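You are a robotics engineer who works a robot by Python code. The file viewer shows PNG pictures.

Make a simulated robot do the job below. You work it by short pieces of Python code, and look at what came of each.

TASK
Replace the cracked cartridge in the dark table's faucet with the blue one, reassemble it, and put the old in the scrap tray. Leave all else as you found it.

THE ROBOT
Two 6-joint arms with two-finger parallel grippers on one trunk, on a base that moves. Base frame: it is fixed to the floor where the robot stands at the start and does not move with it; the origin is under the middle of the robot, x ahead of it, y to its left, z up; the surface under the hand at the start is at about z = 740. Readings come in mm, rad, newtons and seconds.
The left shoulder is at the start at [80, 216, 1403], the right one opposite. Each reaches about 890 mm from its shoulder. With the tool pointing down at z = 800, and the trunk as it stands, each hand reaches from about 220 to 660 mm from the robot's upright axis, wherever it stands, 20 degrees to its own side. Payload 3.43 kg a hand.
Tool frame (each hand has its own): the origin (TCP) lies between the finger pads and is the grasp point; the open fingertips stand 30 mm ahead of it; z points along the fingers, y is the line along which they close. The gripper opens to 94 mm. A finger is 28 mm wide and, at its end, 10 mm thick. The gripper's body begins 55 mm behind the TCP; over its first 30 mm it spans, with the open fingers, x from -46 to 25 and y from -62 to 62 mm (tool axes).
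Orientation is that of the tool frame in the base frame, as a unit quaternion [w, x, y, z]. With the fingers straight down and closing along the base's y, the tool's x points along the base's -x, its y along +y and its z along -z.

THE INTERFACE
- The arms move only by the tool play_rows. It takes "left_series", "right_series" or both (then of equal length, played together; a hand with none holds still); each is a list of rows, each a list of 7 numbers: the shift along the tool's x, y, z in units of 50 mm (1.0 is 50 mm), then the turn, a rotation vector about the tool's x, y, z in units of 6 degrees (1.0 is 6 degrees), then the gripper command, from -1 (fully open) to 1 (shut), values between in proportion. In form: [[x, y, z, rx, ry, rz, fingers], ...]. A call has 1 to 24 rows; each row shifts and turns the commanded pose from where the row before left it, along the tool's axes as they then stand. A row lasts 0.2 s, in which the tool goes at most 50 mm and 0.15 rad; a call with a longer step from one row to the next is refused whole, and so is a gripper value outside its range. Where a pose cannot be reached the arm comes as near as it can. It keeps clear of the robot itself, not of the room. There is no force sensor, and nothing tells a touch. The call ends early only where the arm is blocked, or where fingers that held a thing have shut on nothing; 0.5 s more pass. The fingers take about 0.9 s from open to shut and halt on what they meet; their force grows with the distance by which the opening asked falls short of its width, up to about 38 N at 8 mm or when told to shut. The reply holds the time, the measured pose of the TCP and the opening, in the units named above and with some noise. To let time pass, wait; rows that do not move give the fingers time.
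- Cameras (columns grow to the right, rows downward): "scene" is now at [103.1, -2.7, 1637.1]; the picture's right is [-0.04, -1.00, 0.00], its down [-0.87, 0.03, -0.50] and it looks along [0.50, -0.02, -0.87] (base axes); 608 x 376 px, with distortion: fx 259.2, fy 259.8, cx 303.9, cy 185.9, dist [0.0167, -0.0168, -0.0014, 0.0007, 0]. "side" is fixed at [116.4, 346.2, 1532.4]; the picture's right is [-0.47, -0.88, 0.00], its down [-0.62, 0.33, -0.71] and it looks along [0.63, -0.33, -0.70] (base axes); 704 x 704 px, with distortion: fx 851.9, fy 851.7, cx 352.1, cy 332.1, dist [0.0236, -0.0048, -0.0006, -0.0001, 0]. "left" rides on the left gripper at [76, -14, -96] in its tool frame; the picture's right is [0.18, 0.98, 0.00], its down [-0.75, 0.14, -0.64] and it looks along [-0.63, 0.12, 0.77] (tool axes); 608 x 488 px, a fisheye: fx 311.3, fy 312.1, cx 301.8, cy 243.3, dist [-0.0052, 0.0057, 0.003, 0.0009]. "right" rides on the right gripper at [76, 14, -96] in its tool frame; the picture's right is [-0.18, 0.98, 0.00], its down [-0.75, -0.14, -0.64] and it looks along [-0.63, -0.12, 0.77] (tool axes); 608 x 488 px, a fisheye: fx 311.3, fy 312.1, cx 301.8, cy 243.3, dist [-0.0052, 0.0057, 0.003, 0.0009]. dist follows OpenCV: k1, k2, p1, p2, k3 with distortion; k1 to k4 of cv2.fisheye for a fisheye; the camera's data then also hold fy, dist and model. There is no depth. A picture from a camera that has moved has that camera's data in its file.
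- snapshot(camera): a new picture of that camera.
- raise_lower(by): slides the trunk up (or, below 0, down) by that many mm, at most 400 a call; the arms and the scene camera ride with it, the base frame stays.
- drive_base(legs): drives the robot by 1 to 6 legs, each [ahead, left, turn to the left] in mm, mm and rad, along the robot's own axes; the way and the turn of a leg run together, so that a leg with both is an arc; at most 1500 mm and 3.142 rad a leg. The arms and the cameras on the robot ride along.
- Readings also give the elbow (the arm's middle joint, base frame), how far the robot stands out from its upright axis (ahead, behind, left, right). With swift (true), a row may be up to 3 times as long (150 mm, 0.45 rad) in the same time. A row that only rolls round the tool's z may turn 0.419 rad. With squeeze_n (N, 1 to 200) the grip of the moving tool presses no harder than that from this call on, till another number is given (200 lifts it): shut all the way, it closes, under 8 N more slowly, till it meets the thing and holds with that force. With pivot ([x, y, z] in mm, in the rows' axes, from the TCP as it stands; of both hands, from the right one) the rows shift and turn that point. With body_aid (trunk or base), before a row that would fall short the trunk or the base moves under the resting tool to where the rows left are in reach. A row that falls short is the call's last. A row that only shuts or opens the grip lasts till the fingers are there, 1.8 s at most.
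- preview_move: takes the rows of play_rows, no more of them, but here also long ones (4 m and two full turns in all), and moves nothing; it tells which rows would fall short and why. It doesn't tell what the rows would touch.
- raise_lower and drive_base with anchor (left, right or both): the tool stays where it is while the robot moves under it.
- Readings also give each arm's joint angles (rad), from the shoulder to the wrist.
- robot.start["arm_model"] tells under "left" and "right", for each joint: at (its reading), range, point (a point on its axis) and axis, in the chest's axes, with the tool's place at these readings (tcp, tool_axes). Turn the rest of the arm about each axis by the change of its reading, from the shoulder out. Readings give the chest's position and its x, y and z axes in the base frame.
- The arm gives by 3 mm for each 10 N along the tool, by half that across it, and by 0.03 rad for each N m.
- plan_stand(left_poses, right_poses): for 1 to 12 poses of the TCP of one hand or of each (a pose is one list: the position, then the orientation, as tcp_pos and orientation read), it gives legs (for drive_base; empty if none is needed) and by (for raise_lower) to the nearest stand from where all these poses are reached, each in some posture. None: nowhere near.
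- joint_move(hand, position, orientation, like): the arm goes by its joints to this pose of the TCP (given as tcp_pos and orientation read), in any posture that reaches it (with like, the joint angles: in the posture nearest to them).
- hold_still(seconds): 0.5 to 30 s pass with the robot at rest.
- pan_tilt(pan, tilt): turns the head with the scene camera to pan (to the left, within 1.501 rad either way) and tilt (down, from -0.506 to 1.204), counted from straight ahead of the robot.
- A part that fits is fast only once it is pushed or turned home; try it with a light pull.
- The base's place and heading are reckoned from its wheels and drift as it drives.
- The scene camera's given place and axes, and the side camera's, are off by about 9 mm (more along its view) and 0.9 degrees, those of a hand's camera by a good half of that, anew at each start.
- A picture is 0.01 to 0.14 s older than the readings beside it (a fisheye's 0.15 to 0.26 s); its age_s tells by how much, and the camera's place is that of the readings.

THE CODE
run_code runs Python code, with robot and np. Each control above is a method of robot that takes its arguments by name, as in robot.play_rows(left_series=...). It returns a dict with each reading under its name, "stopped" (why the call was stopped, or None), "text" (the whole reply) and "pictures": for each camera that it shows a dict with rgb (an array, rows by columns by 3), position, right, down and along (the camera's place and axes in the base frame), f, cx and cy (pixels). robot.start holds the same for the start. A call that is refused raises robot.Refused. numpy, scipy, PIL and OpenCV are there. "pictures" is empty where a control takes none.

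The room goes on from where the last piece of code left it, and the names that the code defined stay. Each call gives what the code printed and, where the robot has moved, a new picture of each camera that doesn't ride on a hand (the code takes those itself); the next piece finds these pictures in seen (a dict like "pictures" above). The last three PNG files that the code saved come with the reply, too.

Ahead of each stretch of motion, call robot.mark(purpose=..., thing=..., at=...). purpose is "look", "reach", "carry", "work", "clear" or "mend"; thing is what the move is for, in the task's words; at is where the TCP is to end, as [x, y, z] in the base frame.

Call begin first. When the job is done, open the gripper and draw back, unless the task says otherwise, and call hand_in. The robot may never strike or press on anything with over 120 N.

Request:
begin()

```text
The code runs in /workdir/runs/start0.
clock: 0.0
left_tcp_pos: [557.8, 309.8, 985.5]
left_orientation: [0.001, 0.0, 1.0, 0.001]
left_finger_gap: 94.0
left_joint angles: [0.197, 0.426, 0.0, 1.585, 0.0, -2.011, -0.197]
left_elbow: [260.7, 250.6, 1087.3]
right_tcp_pos: [604.9, -203.4, 986.5]
right_orientation: [0.0, 0.0, 1.0, 0.0]
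right_finger_gap: 94.3
right_joint angles: [-0.023, 0.531, 0.0, 1.415, 0.0, -1.946, 0.023]
right_elbow: [296.1, -211.6, 1109.0]
trunk travel left (down, up): [-734.0, 106.0]
robot x, y, heading: [9.1, 0.8, 0.003]
stands out: [650.0, 332.0, 373.0, 304.0]
chest position: [-1.0, 2.0, 1402.1]
chest axes: [[1.0, 0.0, -0.0003], [0.0, 1.0, 0.0], [0.0003, 0.0, 1.0]]
head pan, tilt: [-0.037, 1.051]
at 0 s; pictures: scene, side
```

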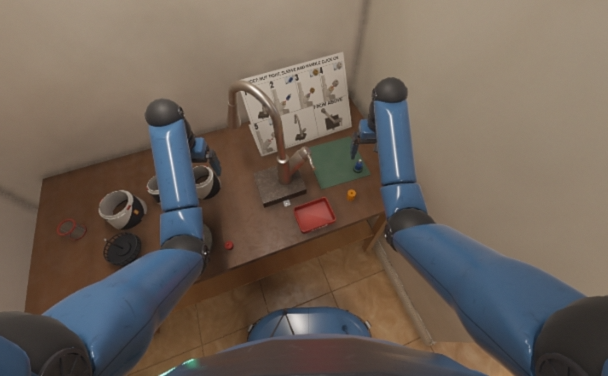

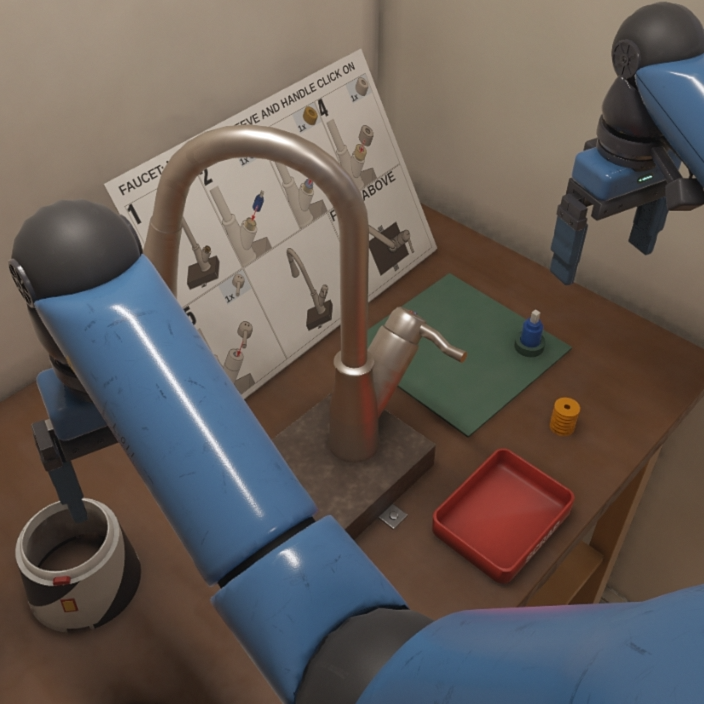

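```python
import cv2, json
from PIL import Image
print(robot.start.keys())
print(robot.start['arm_model'])
P={}
for c in ['scene','side','left','right']:
    r=robot.snapshot(camera=c)
    P[c]=r['pictures'][c]
    print(c,{k:v for k,v in P[c].items() if k!='rgb'})
    Image.fromarray(P[c]['rgb']).save(f'{c}0.png')
Image.fromarray(P['side']['rgb'][30:420,90:450]).resize((1260,1365),Image.LANCZOS).save('card.png')
Image.fromarray(P['left']['rgb']).resize((1216,976),Image.LANCZOS).save('l.png')
Image.fromarray(P['right']['rgb']).resize((1216,976),Image.LANCZOS).save('r.png')
```

```text
dict_keys(['stopped', 'text', 'clock', 'left_tcp_pos', 'left_orientation', 'left_finger_gap', 'left_joint angles', 'left_elbow', 'right_tcp_pos', 'right_orientation', 'right_finger_gap', 'right_joint angles', 'right_elbow', 'trunk travel left (down, up)', 'robot x, y, heading', 'stands out', 'chest position', 'chest axes', 'head pan, tilt', 'pictures', 'arm_model'])
{'left': {'at': [0.1967, 0.42621, 0.0, 1.58528, 0.0, -2.0101, -0.1967], 'range': [[-1.8675, 1.8675], [-1.15192, 2.16421], [0.0, 0.0], [0.03491, 2.56563], [-2.86234, 2.86234], [-2.00713, 2.00713], [-3.00197, 3.00197]], 'point': [[79.6, 215.6, 102.1], [79.6, 215.6, 0.2], [123.7, 224.4, -98.8], [259.7, 251.5, -314.4], [365.3, 272.5, -304.5], [556.8, 310.7, -212.3], [557.0, 310.7, -282.3]], 'axis': [[-0.0003, 0.0, 1.0], [0.1954, -0.9807, 0.0], [0.0, 0.0, 0.0], [0.1954, -0.9807, 0.0], [-0.8869, -0.1767, -0.4269], [0.1954, -0.9807, 0.0], [-0.0017, -0.0004, 1.0]], 'slides': [False, False, False, False, False, False, False], 'tcp': [557.2, 310.7, -417.3], 'tool_axes': [[-1.0, 0.0, -0.0017], [0.0, 1.0, 0.0004], [0.0017, 0.0004, -1.0]]}, 'right': {'at': [-0.02251, 0.52988, 0.0, 1.41581, -0.00017, -1.94569, 0.02234], 'range': [[-1.8675, 1.8675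], [-1.15192, 2.16421], [0.0, 0.0], [0.03491, 2.56563], [-2.86234, 2.86234], [-2.00713, 2.00713], [-3.00197, 3.00197]], 'point': [[79.6, -215.7, 102.1], [79.6, -215.7, 0.2], [134.6, -214.4, -93.6], [294.8, -210.8, -293.7], [402.9, -208.4, -290.9], [603.7, -203.9, -211.8], [603.7, -203.9, -281.8]], 'axis': [[0.0003, 0.0, -1.0], [0.0225, -0.9997, 0.0], [0.0, 0.0, 0.0], [0.0225, -0.9997, 0.0], [0.9302, 0.0209, 0.3665], [0.0224, -0.9997, 0.0001], [0.0002, -0.0001, -1.0]], 'slides': [False, False, False, False, False, False, False], 'tcp': [603.8, -203.9, -416.8], 'tool_axes': [[-1.0, -0.0001, -0.0002], [-0.0001, 1.0, -0.0001], [0.0002, -0.0001, -1.0]]}}
scene {'position': array([ 103.1,   -2.7, 1637.1]), 'right': array([-0.0374, -0.9993,  0.    ]), 'down': array([-0.8677,  0.0325, -0.4961]), 'along': array([ 0.4957, -0.0186, -0.8683]), 'f': 259.2, 'cx': 303.9, 'cy': 185.9, 'fy': 259.8, 'dist': array([ 0.0167, -0.0168, -0.0014,  0.0007,  0.    ]), 'model': 'radial', 'age_s': 0.088}
side {'position': array([ 116.4,  346.2, 1532.4]), 'right': array([-0.4686, -0.8834,  0.    ]), 'down': array([-0.6214,  0.3296, -0.7108]), 'along': array([ 0.628 , -0.3331, -0.7034]), 'f': 851.9, 'cx': 352.1, 'cy': 332.1, 'fy': 851.7, 'dist': array([ 0.0236, -0.0048, -0.0006, -0.0001,  0.    ]), 'model': 'radial', 'age_s': 0.064}
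left {'position': array([ 479.7,  297.1, 1080.7]), 'right': array([-1.841e-01,  9.829e-01,  7.000e-04]), 'down': array([0.753 , 0.1406, 0.6429]), 'along': array([ 0.6318,  0.1188, -0.766 ]), 'f': 311.3, 'cx': 301.8, 'cy': 243.3, 'fy': 312.1, 'dist': array([-0.0052,  0.0057,  0.003 ,  0.0009]), 'model': 'fisheye', 'age_s': 0.174}
right {'position': array([ 527.3, -189.7, 1080.6]), 'right': array([ 1.843e-01,  9.828e-01, -7.000e-04]), 'down': array([ 0.754 , -0.141 ,  0.6416]), 'along': array([ 0.6305, -0.1187, -0.7671]), 'f': 311.3, 'cx': 301.8, 'cy': 243.3, 'fy': 312.1, 'dist': array([-0.0052,  0.0057,  0.003 ,  0.0009]), 'model': 'fisheye', 'age_s': 0.217}
at 0 s; pictures: card.png, l.png, r.png
```

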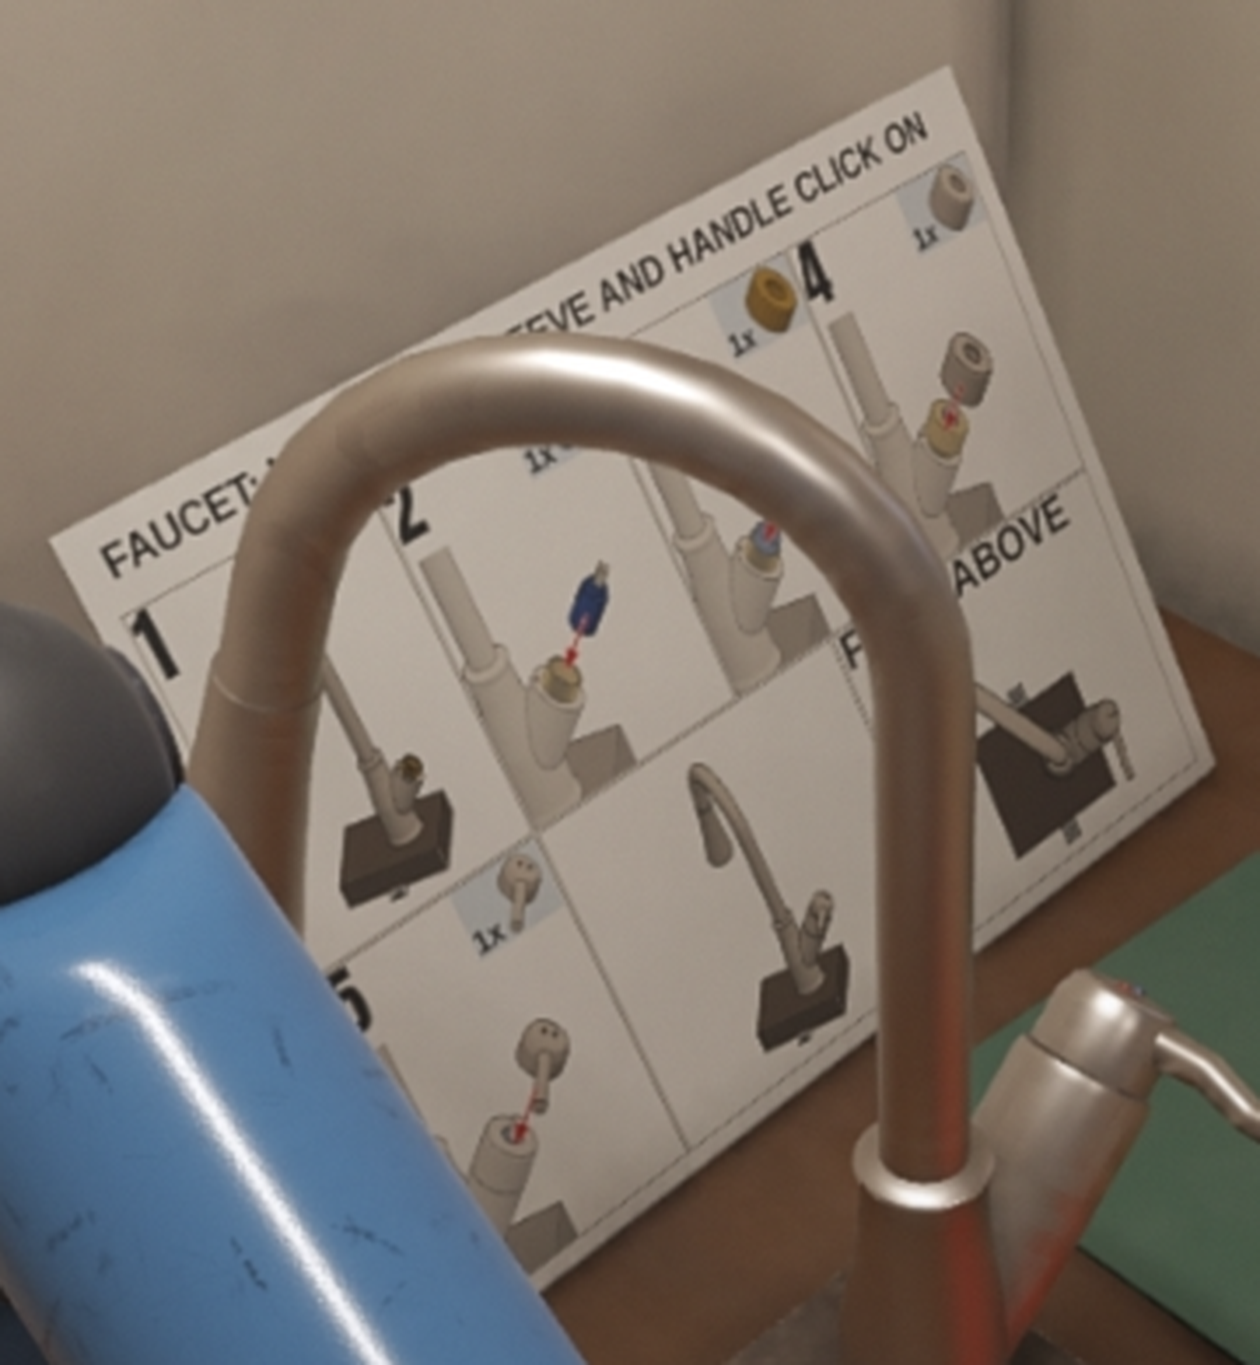

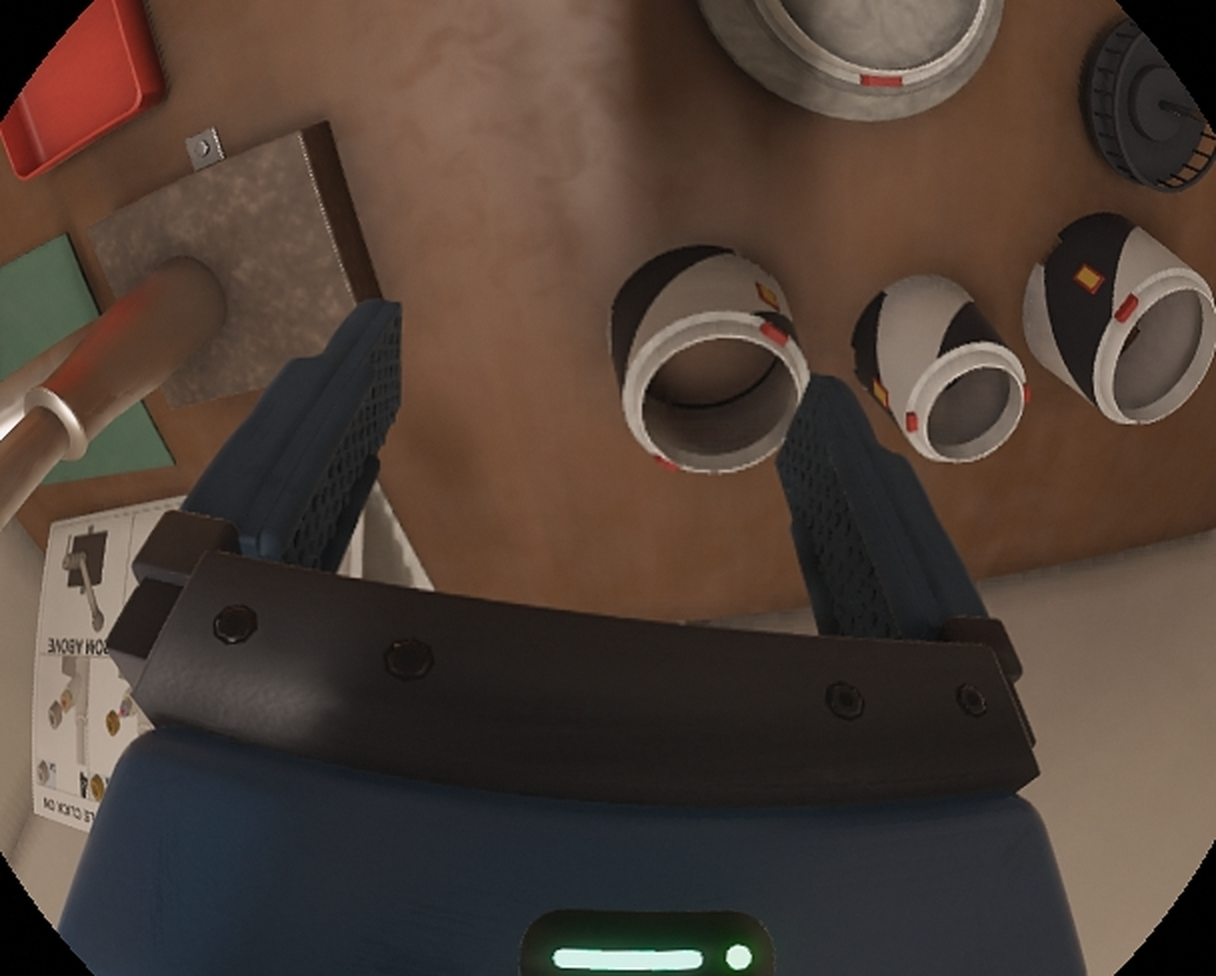

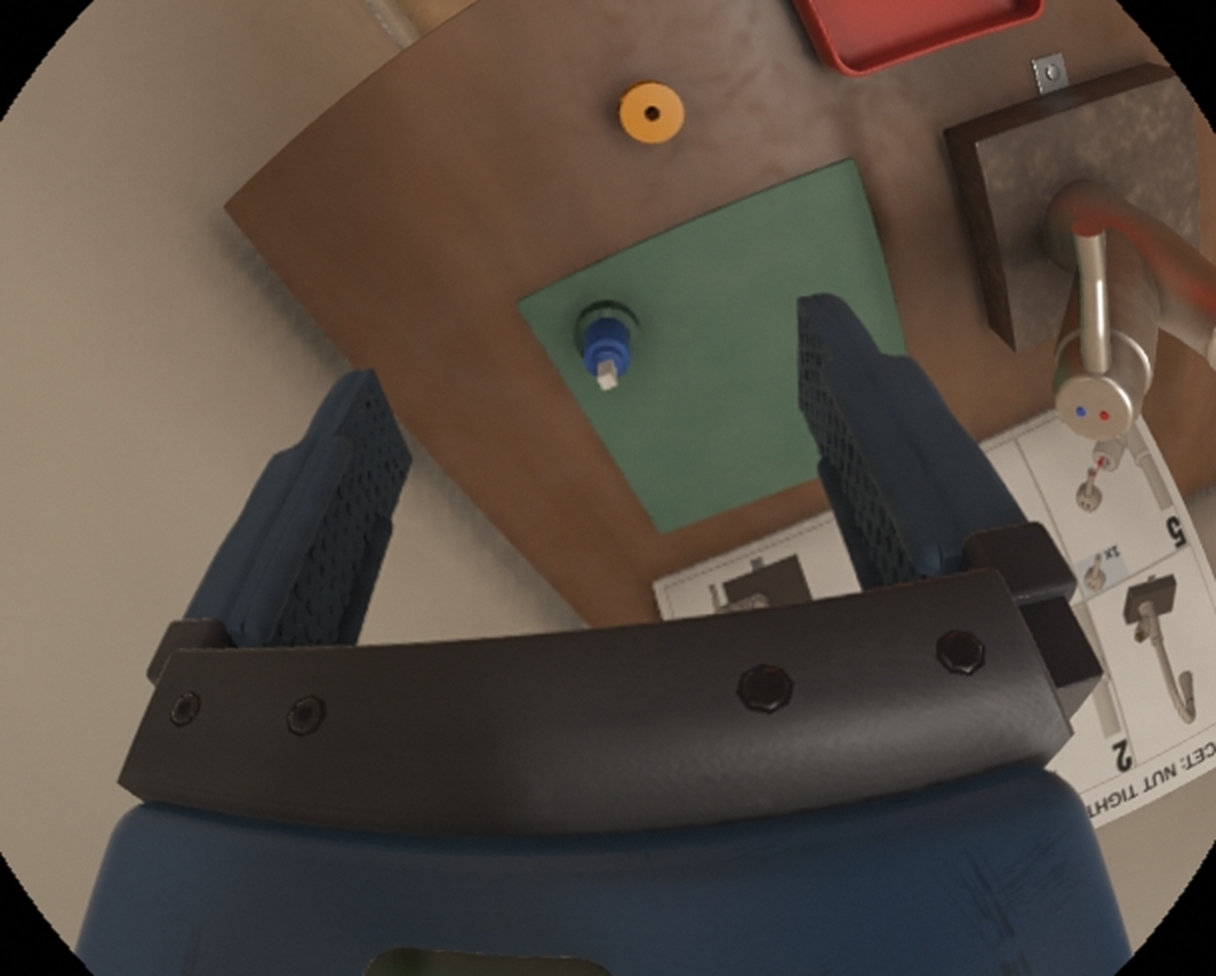

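```python
from scipy.spatial.transform import Rotation as Rot
from scipy.optimize import least_squares
np.set_printoptions(precision=3,suppress=True,linewidth=160)
def snap(c,n=6):
    ps=[robot.snapshot(camera=c) for _ in range(n)]
    p=dict(ps[-1]['pictures'][c])
    p['rgb']=np.mean([q['pictures'][c]['rgb'].astype(np.float32) for q in ps],0)
    for k in ['position','right','down','along']:
        p[k]=np.mean([q['pictures'][c][k] for q in ps],0)
    p['read']=[{k:v for k,v in q.items() if k!='pictures'} for q in ps]
    return p
def camR(p):
    R=np.stack([p['right'],p['down'],p['along']],1)
    u,s,vt=np.linalg.svd(R); return u@vt
def K(p): return np.array([[p['f'],0,p['cx']],[0,p['fy'],p['cy']],[0,0,1.]])
def proj(p,X):
    X=np.atleast_2d(np.asarray(X,float)); Xc=(X-p['position'])@camR(p)
    d=np.asarray(p['dist'],float)
    if p['model']=='fisheye':
        r=np.hypot(Xc[:,0],Xc[:,1])+1e-12; th=np.arctan2(r,Xc[:,2])
        td=th*(1+d[0]*th**2+d[1]*th**4+d[2]*th**6+d[3]*th**8)
        return np.stack([p['f']*td*Xc[:,0]/r+p['cx'],p['fy']*td*Xc[:,1]/r+p['cy']],1)
    uv,_=cv2.projectPoints(Xc.reshape(-1,1,3),np.zeros(3),np.zeros(3),K(p),d)
    return uv.reshape(-1,2)
def ray(p,uv):
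    uv=np.asarray(uv,float).reshape(-1,1,2); d=np.asarray(p['dist'],float)
    if p['model']=='fisheye': n=cv2.fisheye.undistortPoints(uv,K(p),d)
    else: n=cv2.undistortPoints(uv,K(p),d)
    n=n.reshape(-1,2); v=np.c_[n,np.ones(len(n))]@camR(p).T
    v/=np.linalg.norm(v,axis=1)[:,None]
    return v[0] if len(v)==1 else v
def onz(p,uv,z):
    v=ray(p,uv); return p['position']+v*(z-p['position'][2])/v[2]
def tri(obs):
    A=np.zeros((3,3));b=np.zeros(3)
    for p,uv in obs:
        v=ray(p,uv);M=np.eye(3)-np.outer(v,v);A+=M;b+=M@p['position']
    X=np.linalg.solve(A,b)
    return X,[float(np.linalg.norm(np.cross(X-p['position'],ray(p,uv)))) for p,uv in obs]
def crop(p,x0,y0,x1,y1,s,name=None,gamma=1.0,grid=10,pts=None,curves=None):
    im=np.clip(p['rgb'],0,255).astype(np.float32)
    im=255*(im/255)**gamma
    M=np.array([[s,0,-x0*s],[0,s,-y0*s]],float)
    o=cv2.warpAffine(im,M,(int((x1-x0)*s),int((y1-y0)*s)),flags=cv2.INTER_CUBIC)
    o=np.clip(o,0,255).astype(np.uint8).copy()
    if grid:
        for x in range(int(np.ceil(x0/grid))*grid,int(x1),grid):
            X=int((x-x0)*s); cv2.line(o,(X,0),(X,8),(255,255,0),1); cv2.putText(o,str(x),(X-12,20),0,0.38,(255,255,0),1)
            for y in range(int(np.ceil(y0/grid))*grid,int(y1),grid):
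                cv2.circle(o,(X,int((y-y0)*s)),1,(0,255,255),-1)
        for y in range(int(np.ceil(y0/grid))*grid,int(y1),grid):
            Y=int((y-y0)*s); cv2.line(o,(0,Y),(8,Y),(255,255,0),1); cv2.putText(o,str(y),(10,Y+4),0,0.38,(255,255,0),1)
    if pts is not None:
        for u,v in pts: cv2.drawMarker(o,(int(round((u-x0)*s)),int(round((v-y0)*s))),(255,0,255),cv2.MARKER_CROSS,10,1)
    if curves is not None:
        for cv_ in curves:
            q=((np.asarray(cv_)-[x0,y0])*s*16).round().astype(np.int32)
            cv2.polylines(o,[q],False,(0,255,0),1,cv2.LINE_AA,4)
    if name: Image.fromarray(o).save(name)
    return o
P0={c:snap(c,10) for c in ['scene','side','left','right']}
print(P0['right']['read'][0])
crop(P0['side'],320,280,480,440,7,'a.png',0.8)
crop(P0['right'],470,70,608,240,7,'b.png',0.8)
crop(P0['scene'],220,45,400,245,6,'c.png',0.8)
```

```text
{'stopped': None, 'text': 'taken', 'taken': ''}
at 0 s; pictures: a.png, b.png, c.png
```

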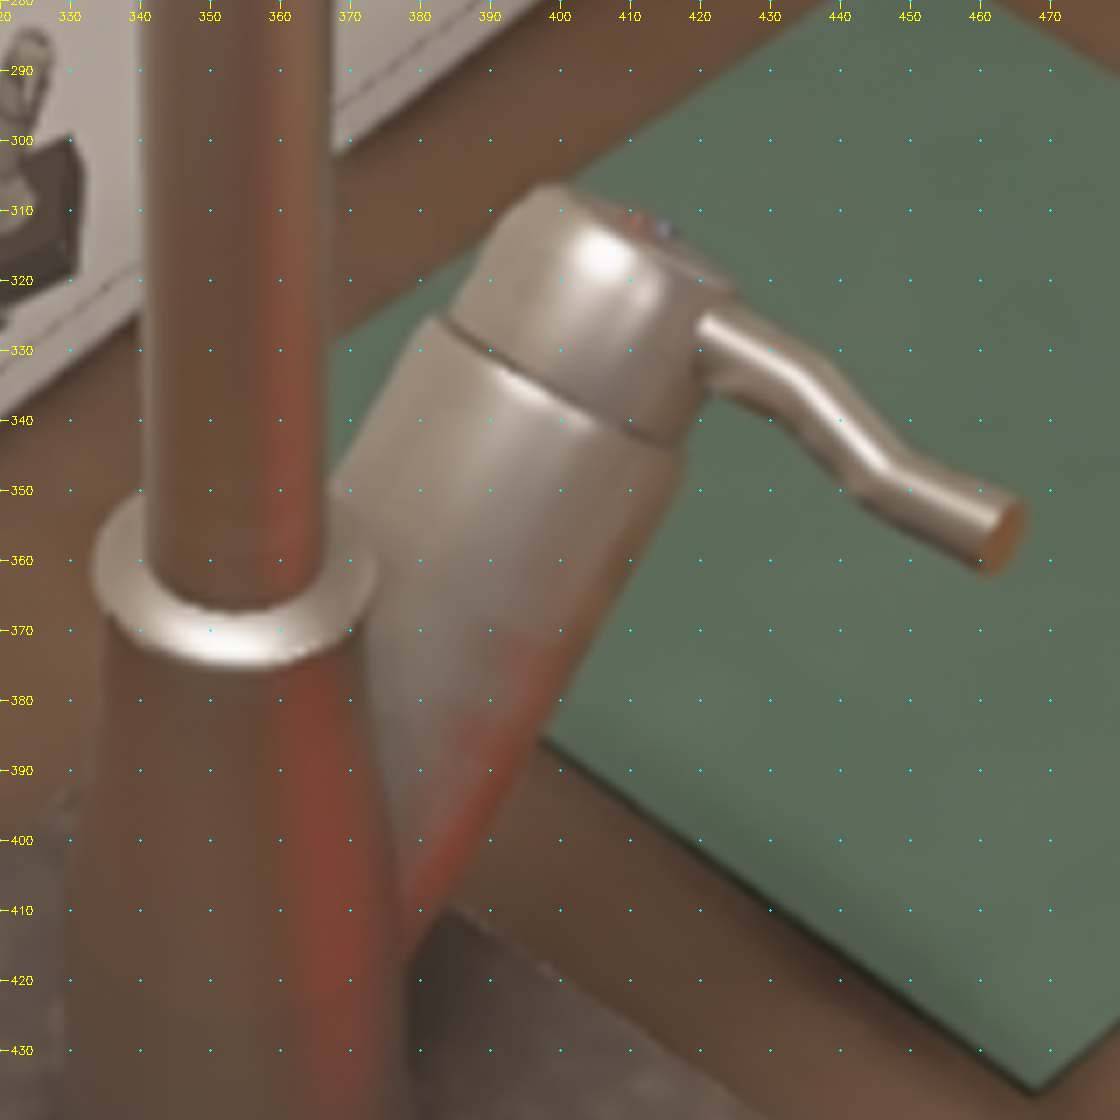

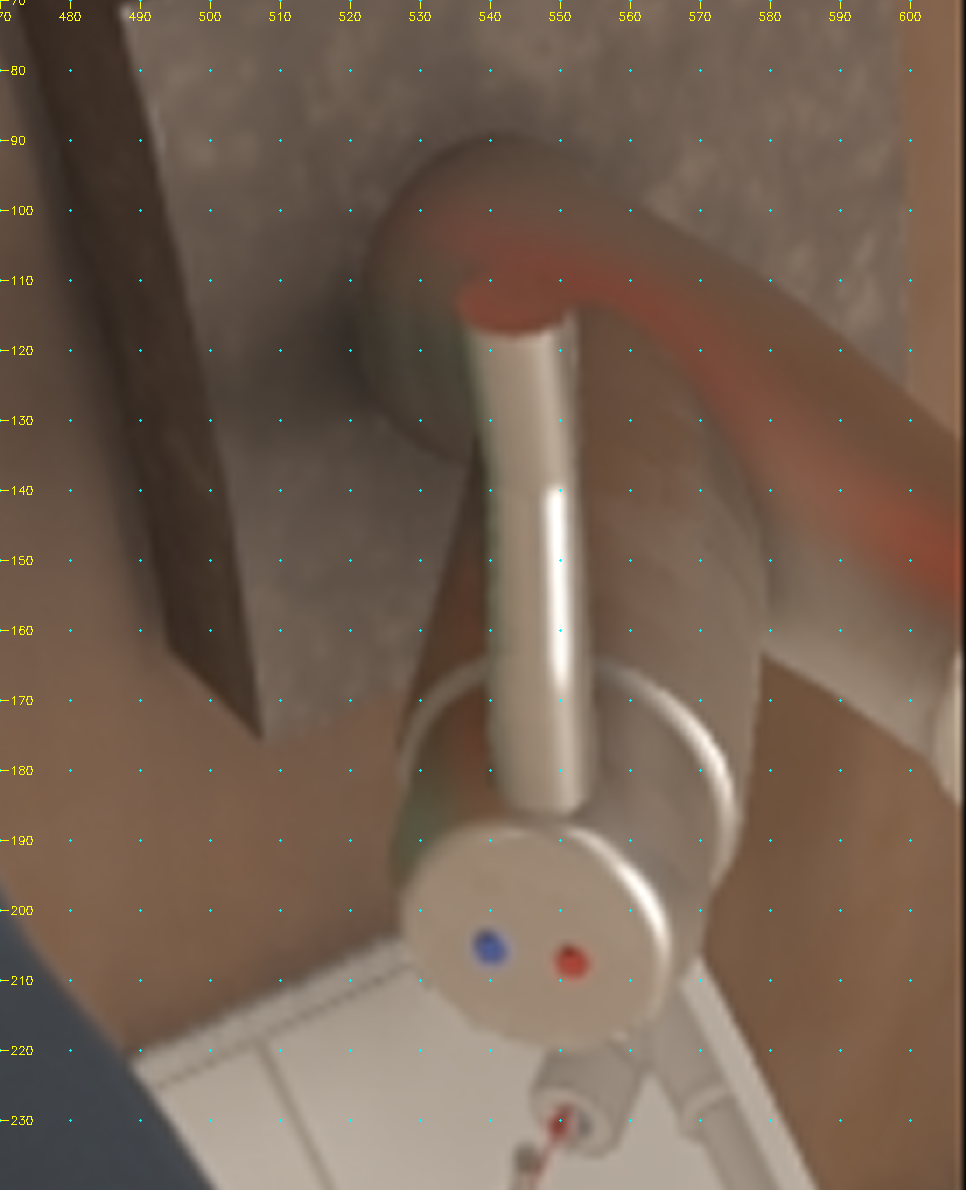

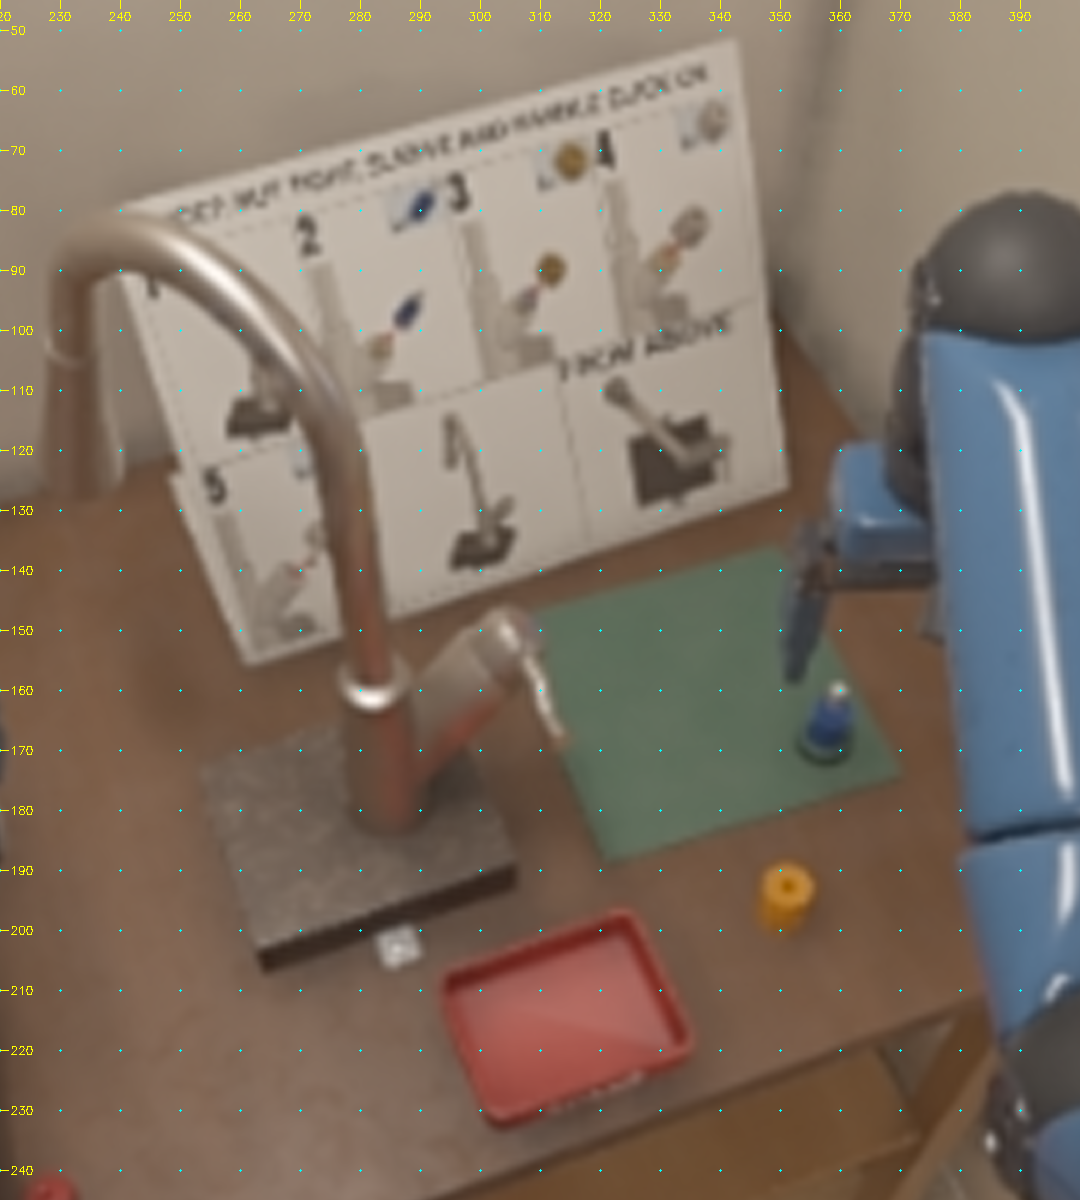

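```python
a=crop(P0['side'],500,300,580,370,9,None,0.8)
b=crop(P0['right'],265,135,345,205,9,None,0.8)
Image.fromarray(np.hstack([a,b])).save('a.png')
crop(P0['side'],190,60,430,300,5.5,'b.png',0.8,grid=0)
crop(P0['side'],260,380,620,620,4,'c.png',0.8,grid=20)
```

```text
at 0 s; pictures: a.png, b.png, c.png
```

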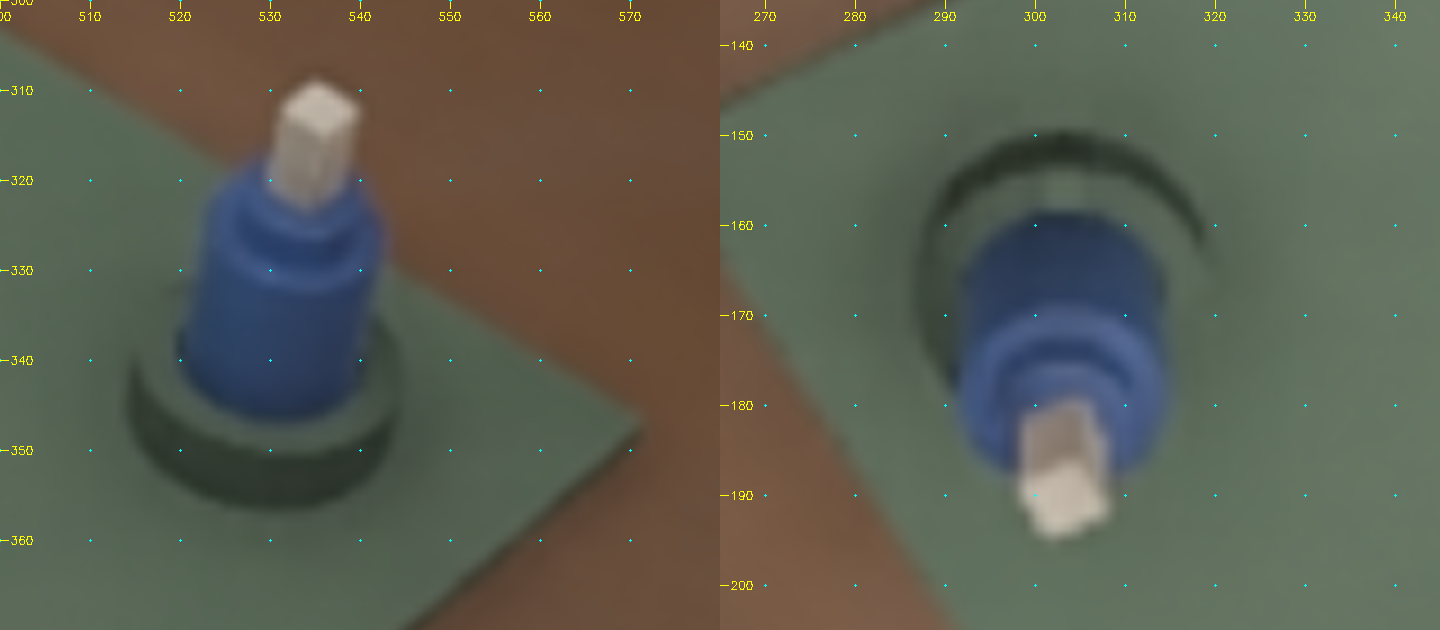

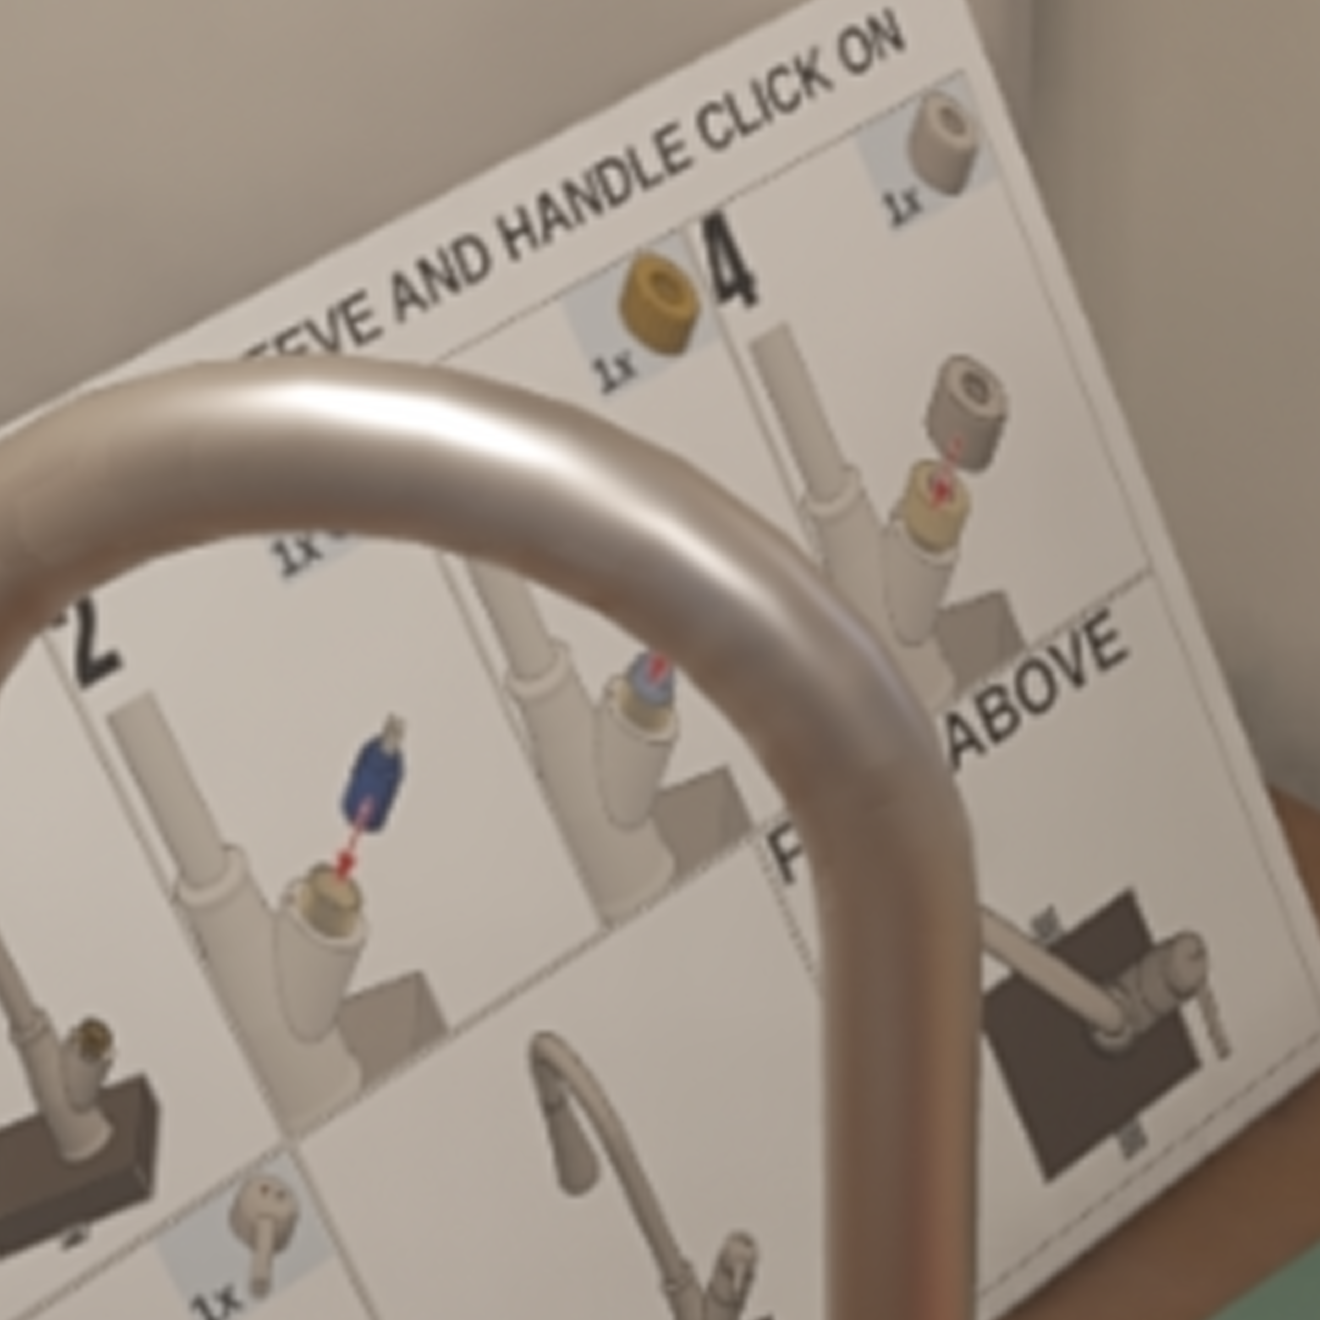

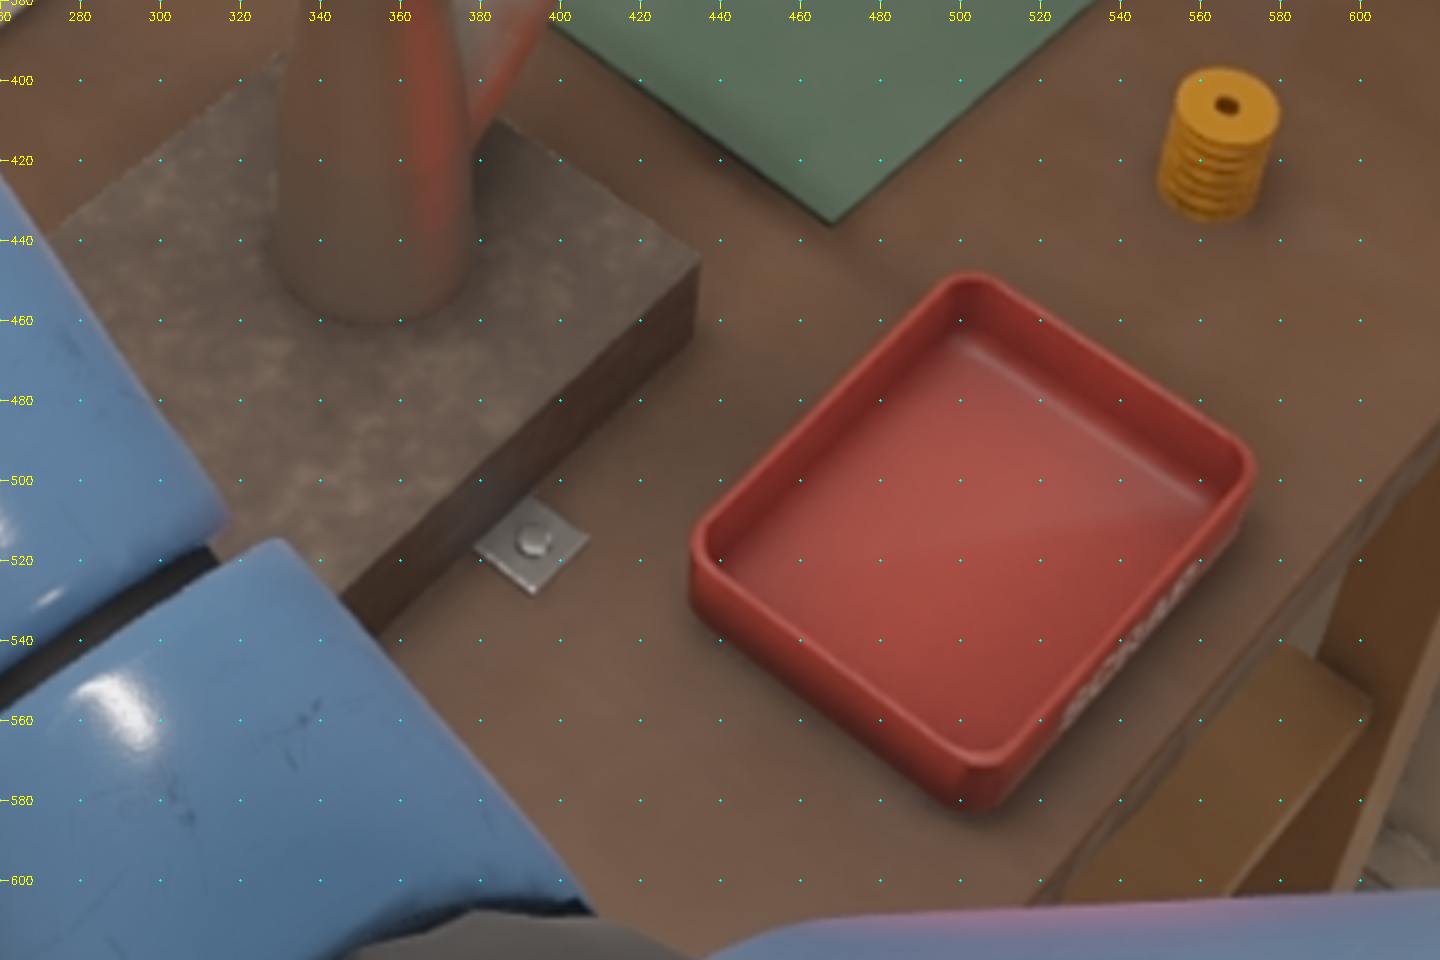

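```python
crop(P0['right'],240,0,608,290,4,'a.png',0.8,grid=20)
crop(P0['left'],0,0,260,260,5,'b.png',0.8,grid=20)
crop(P0['side'],340,220,620,450,5,'c.png',0.8,grid=20)
```

```text
at 0 s; pictures: a.png, b.png, c.png
```

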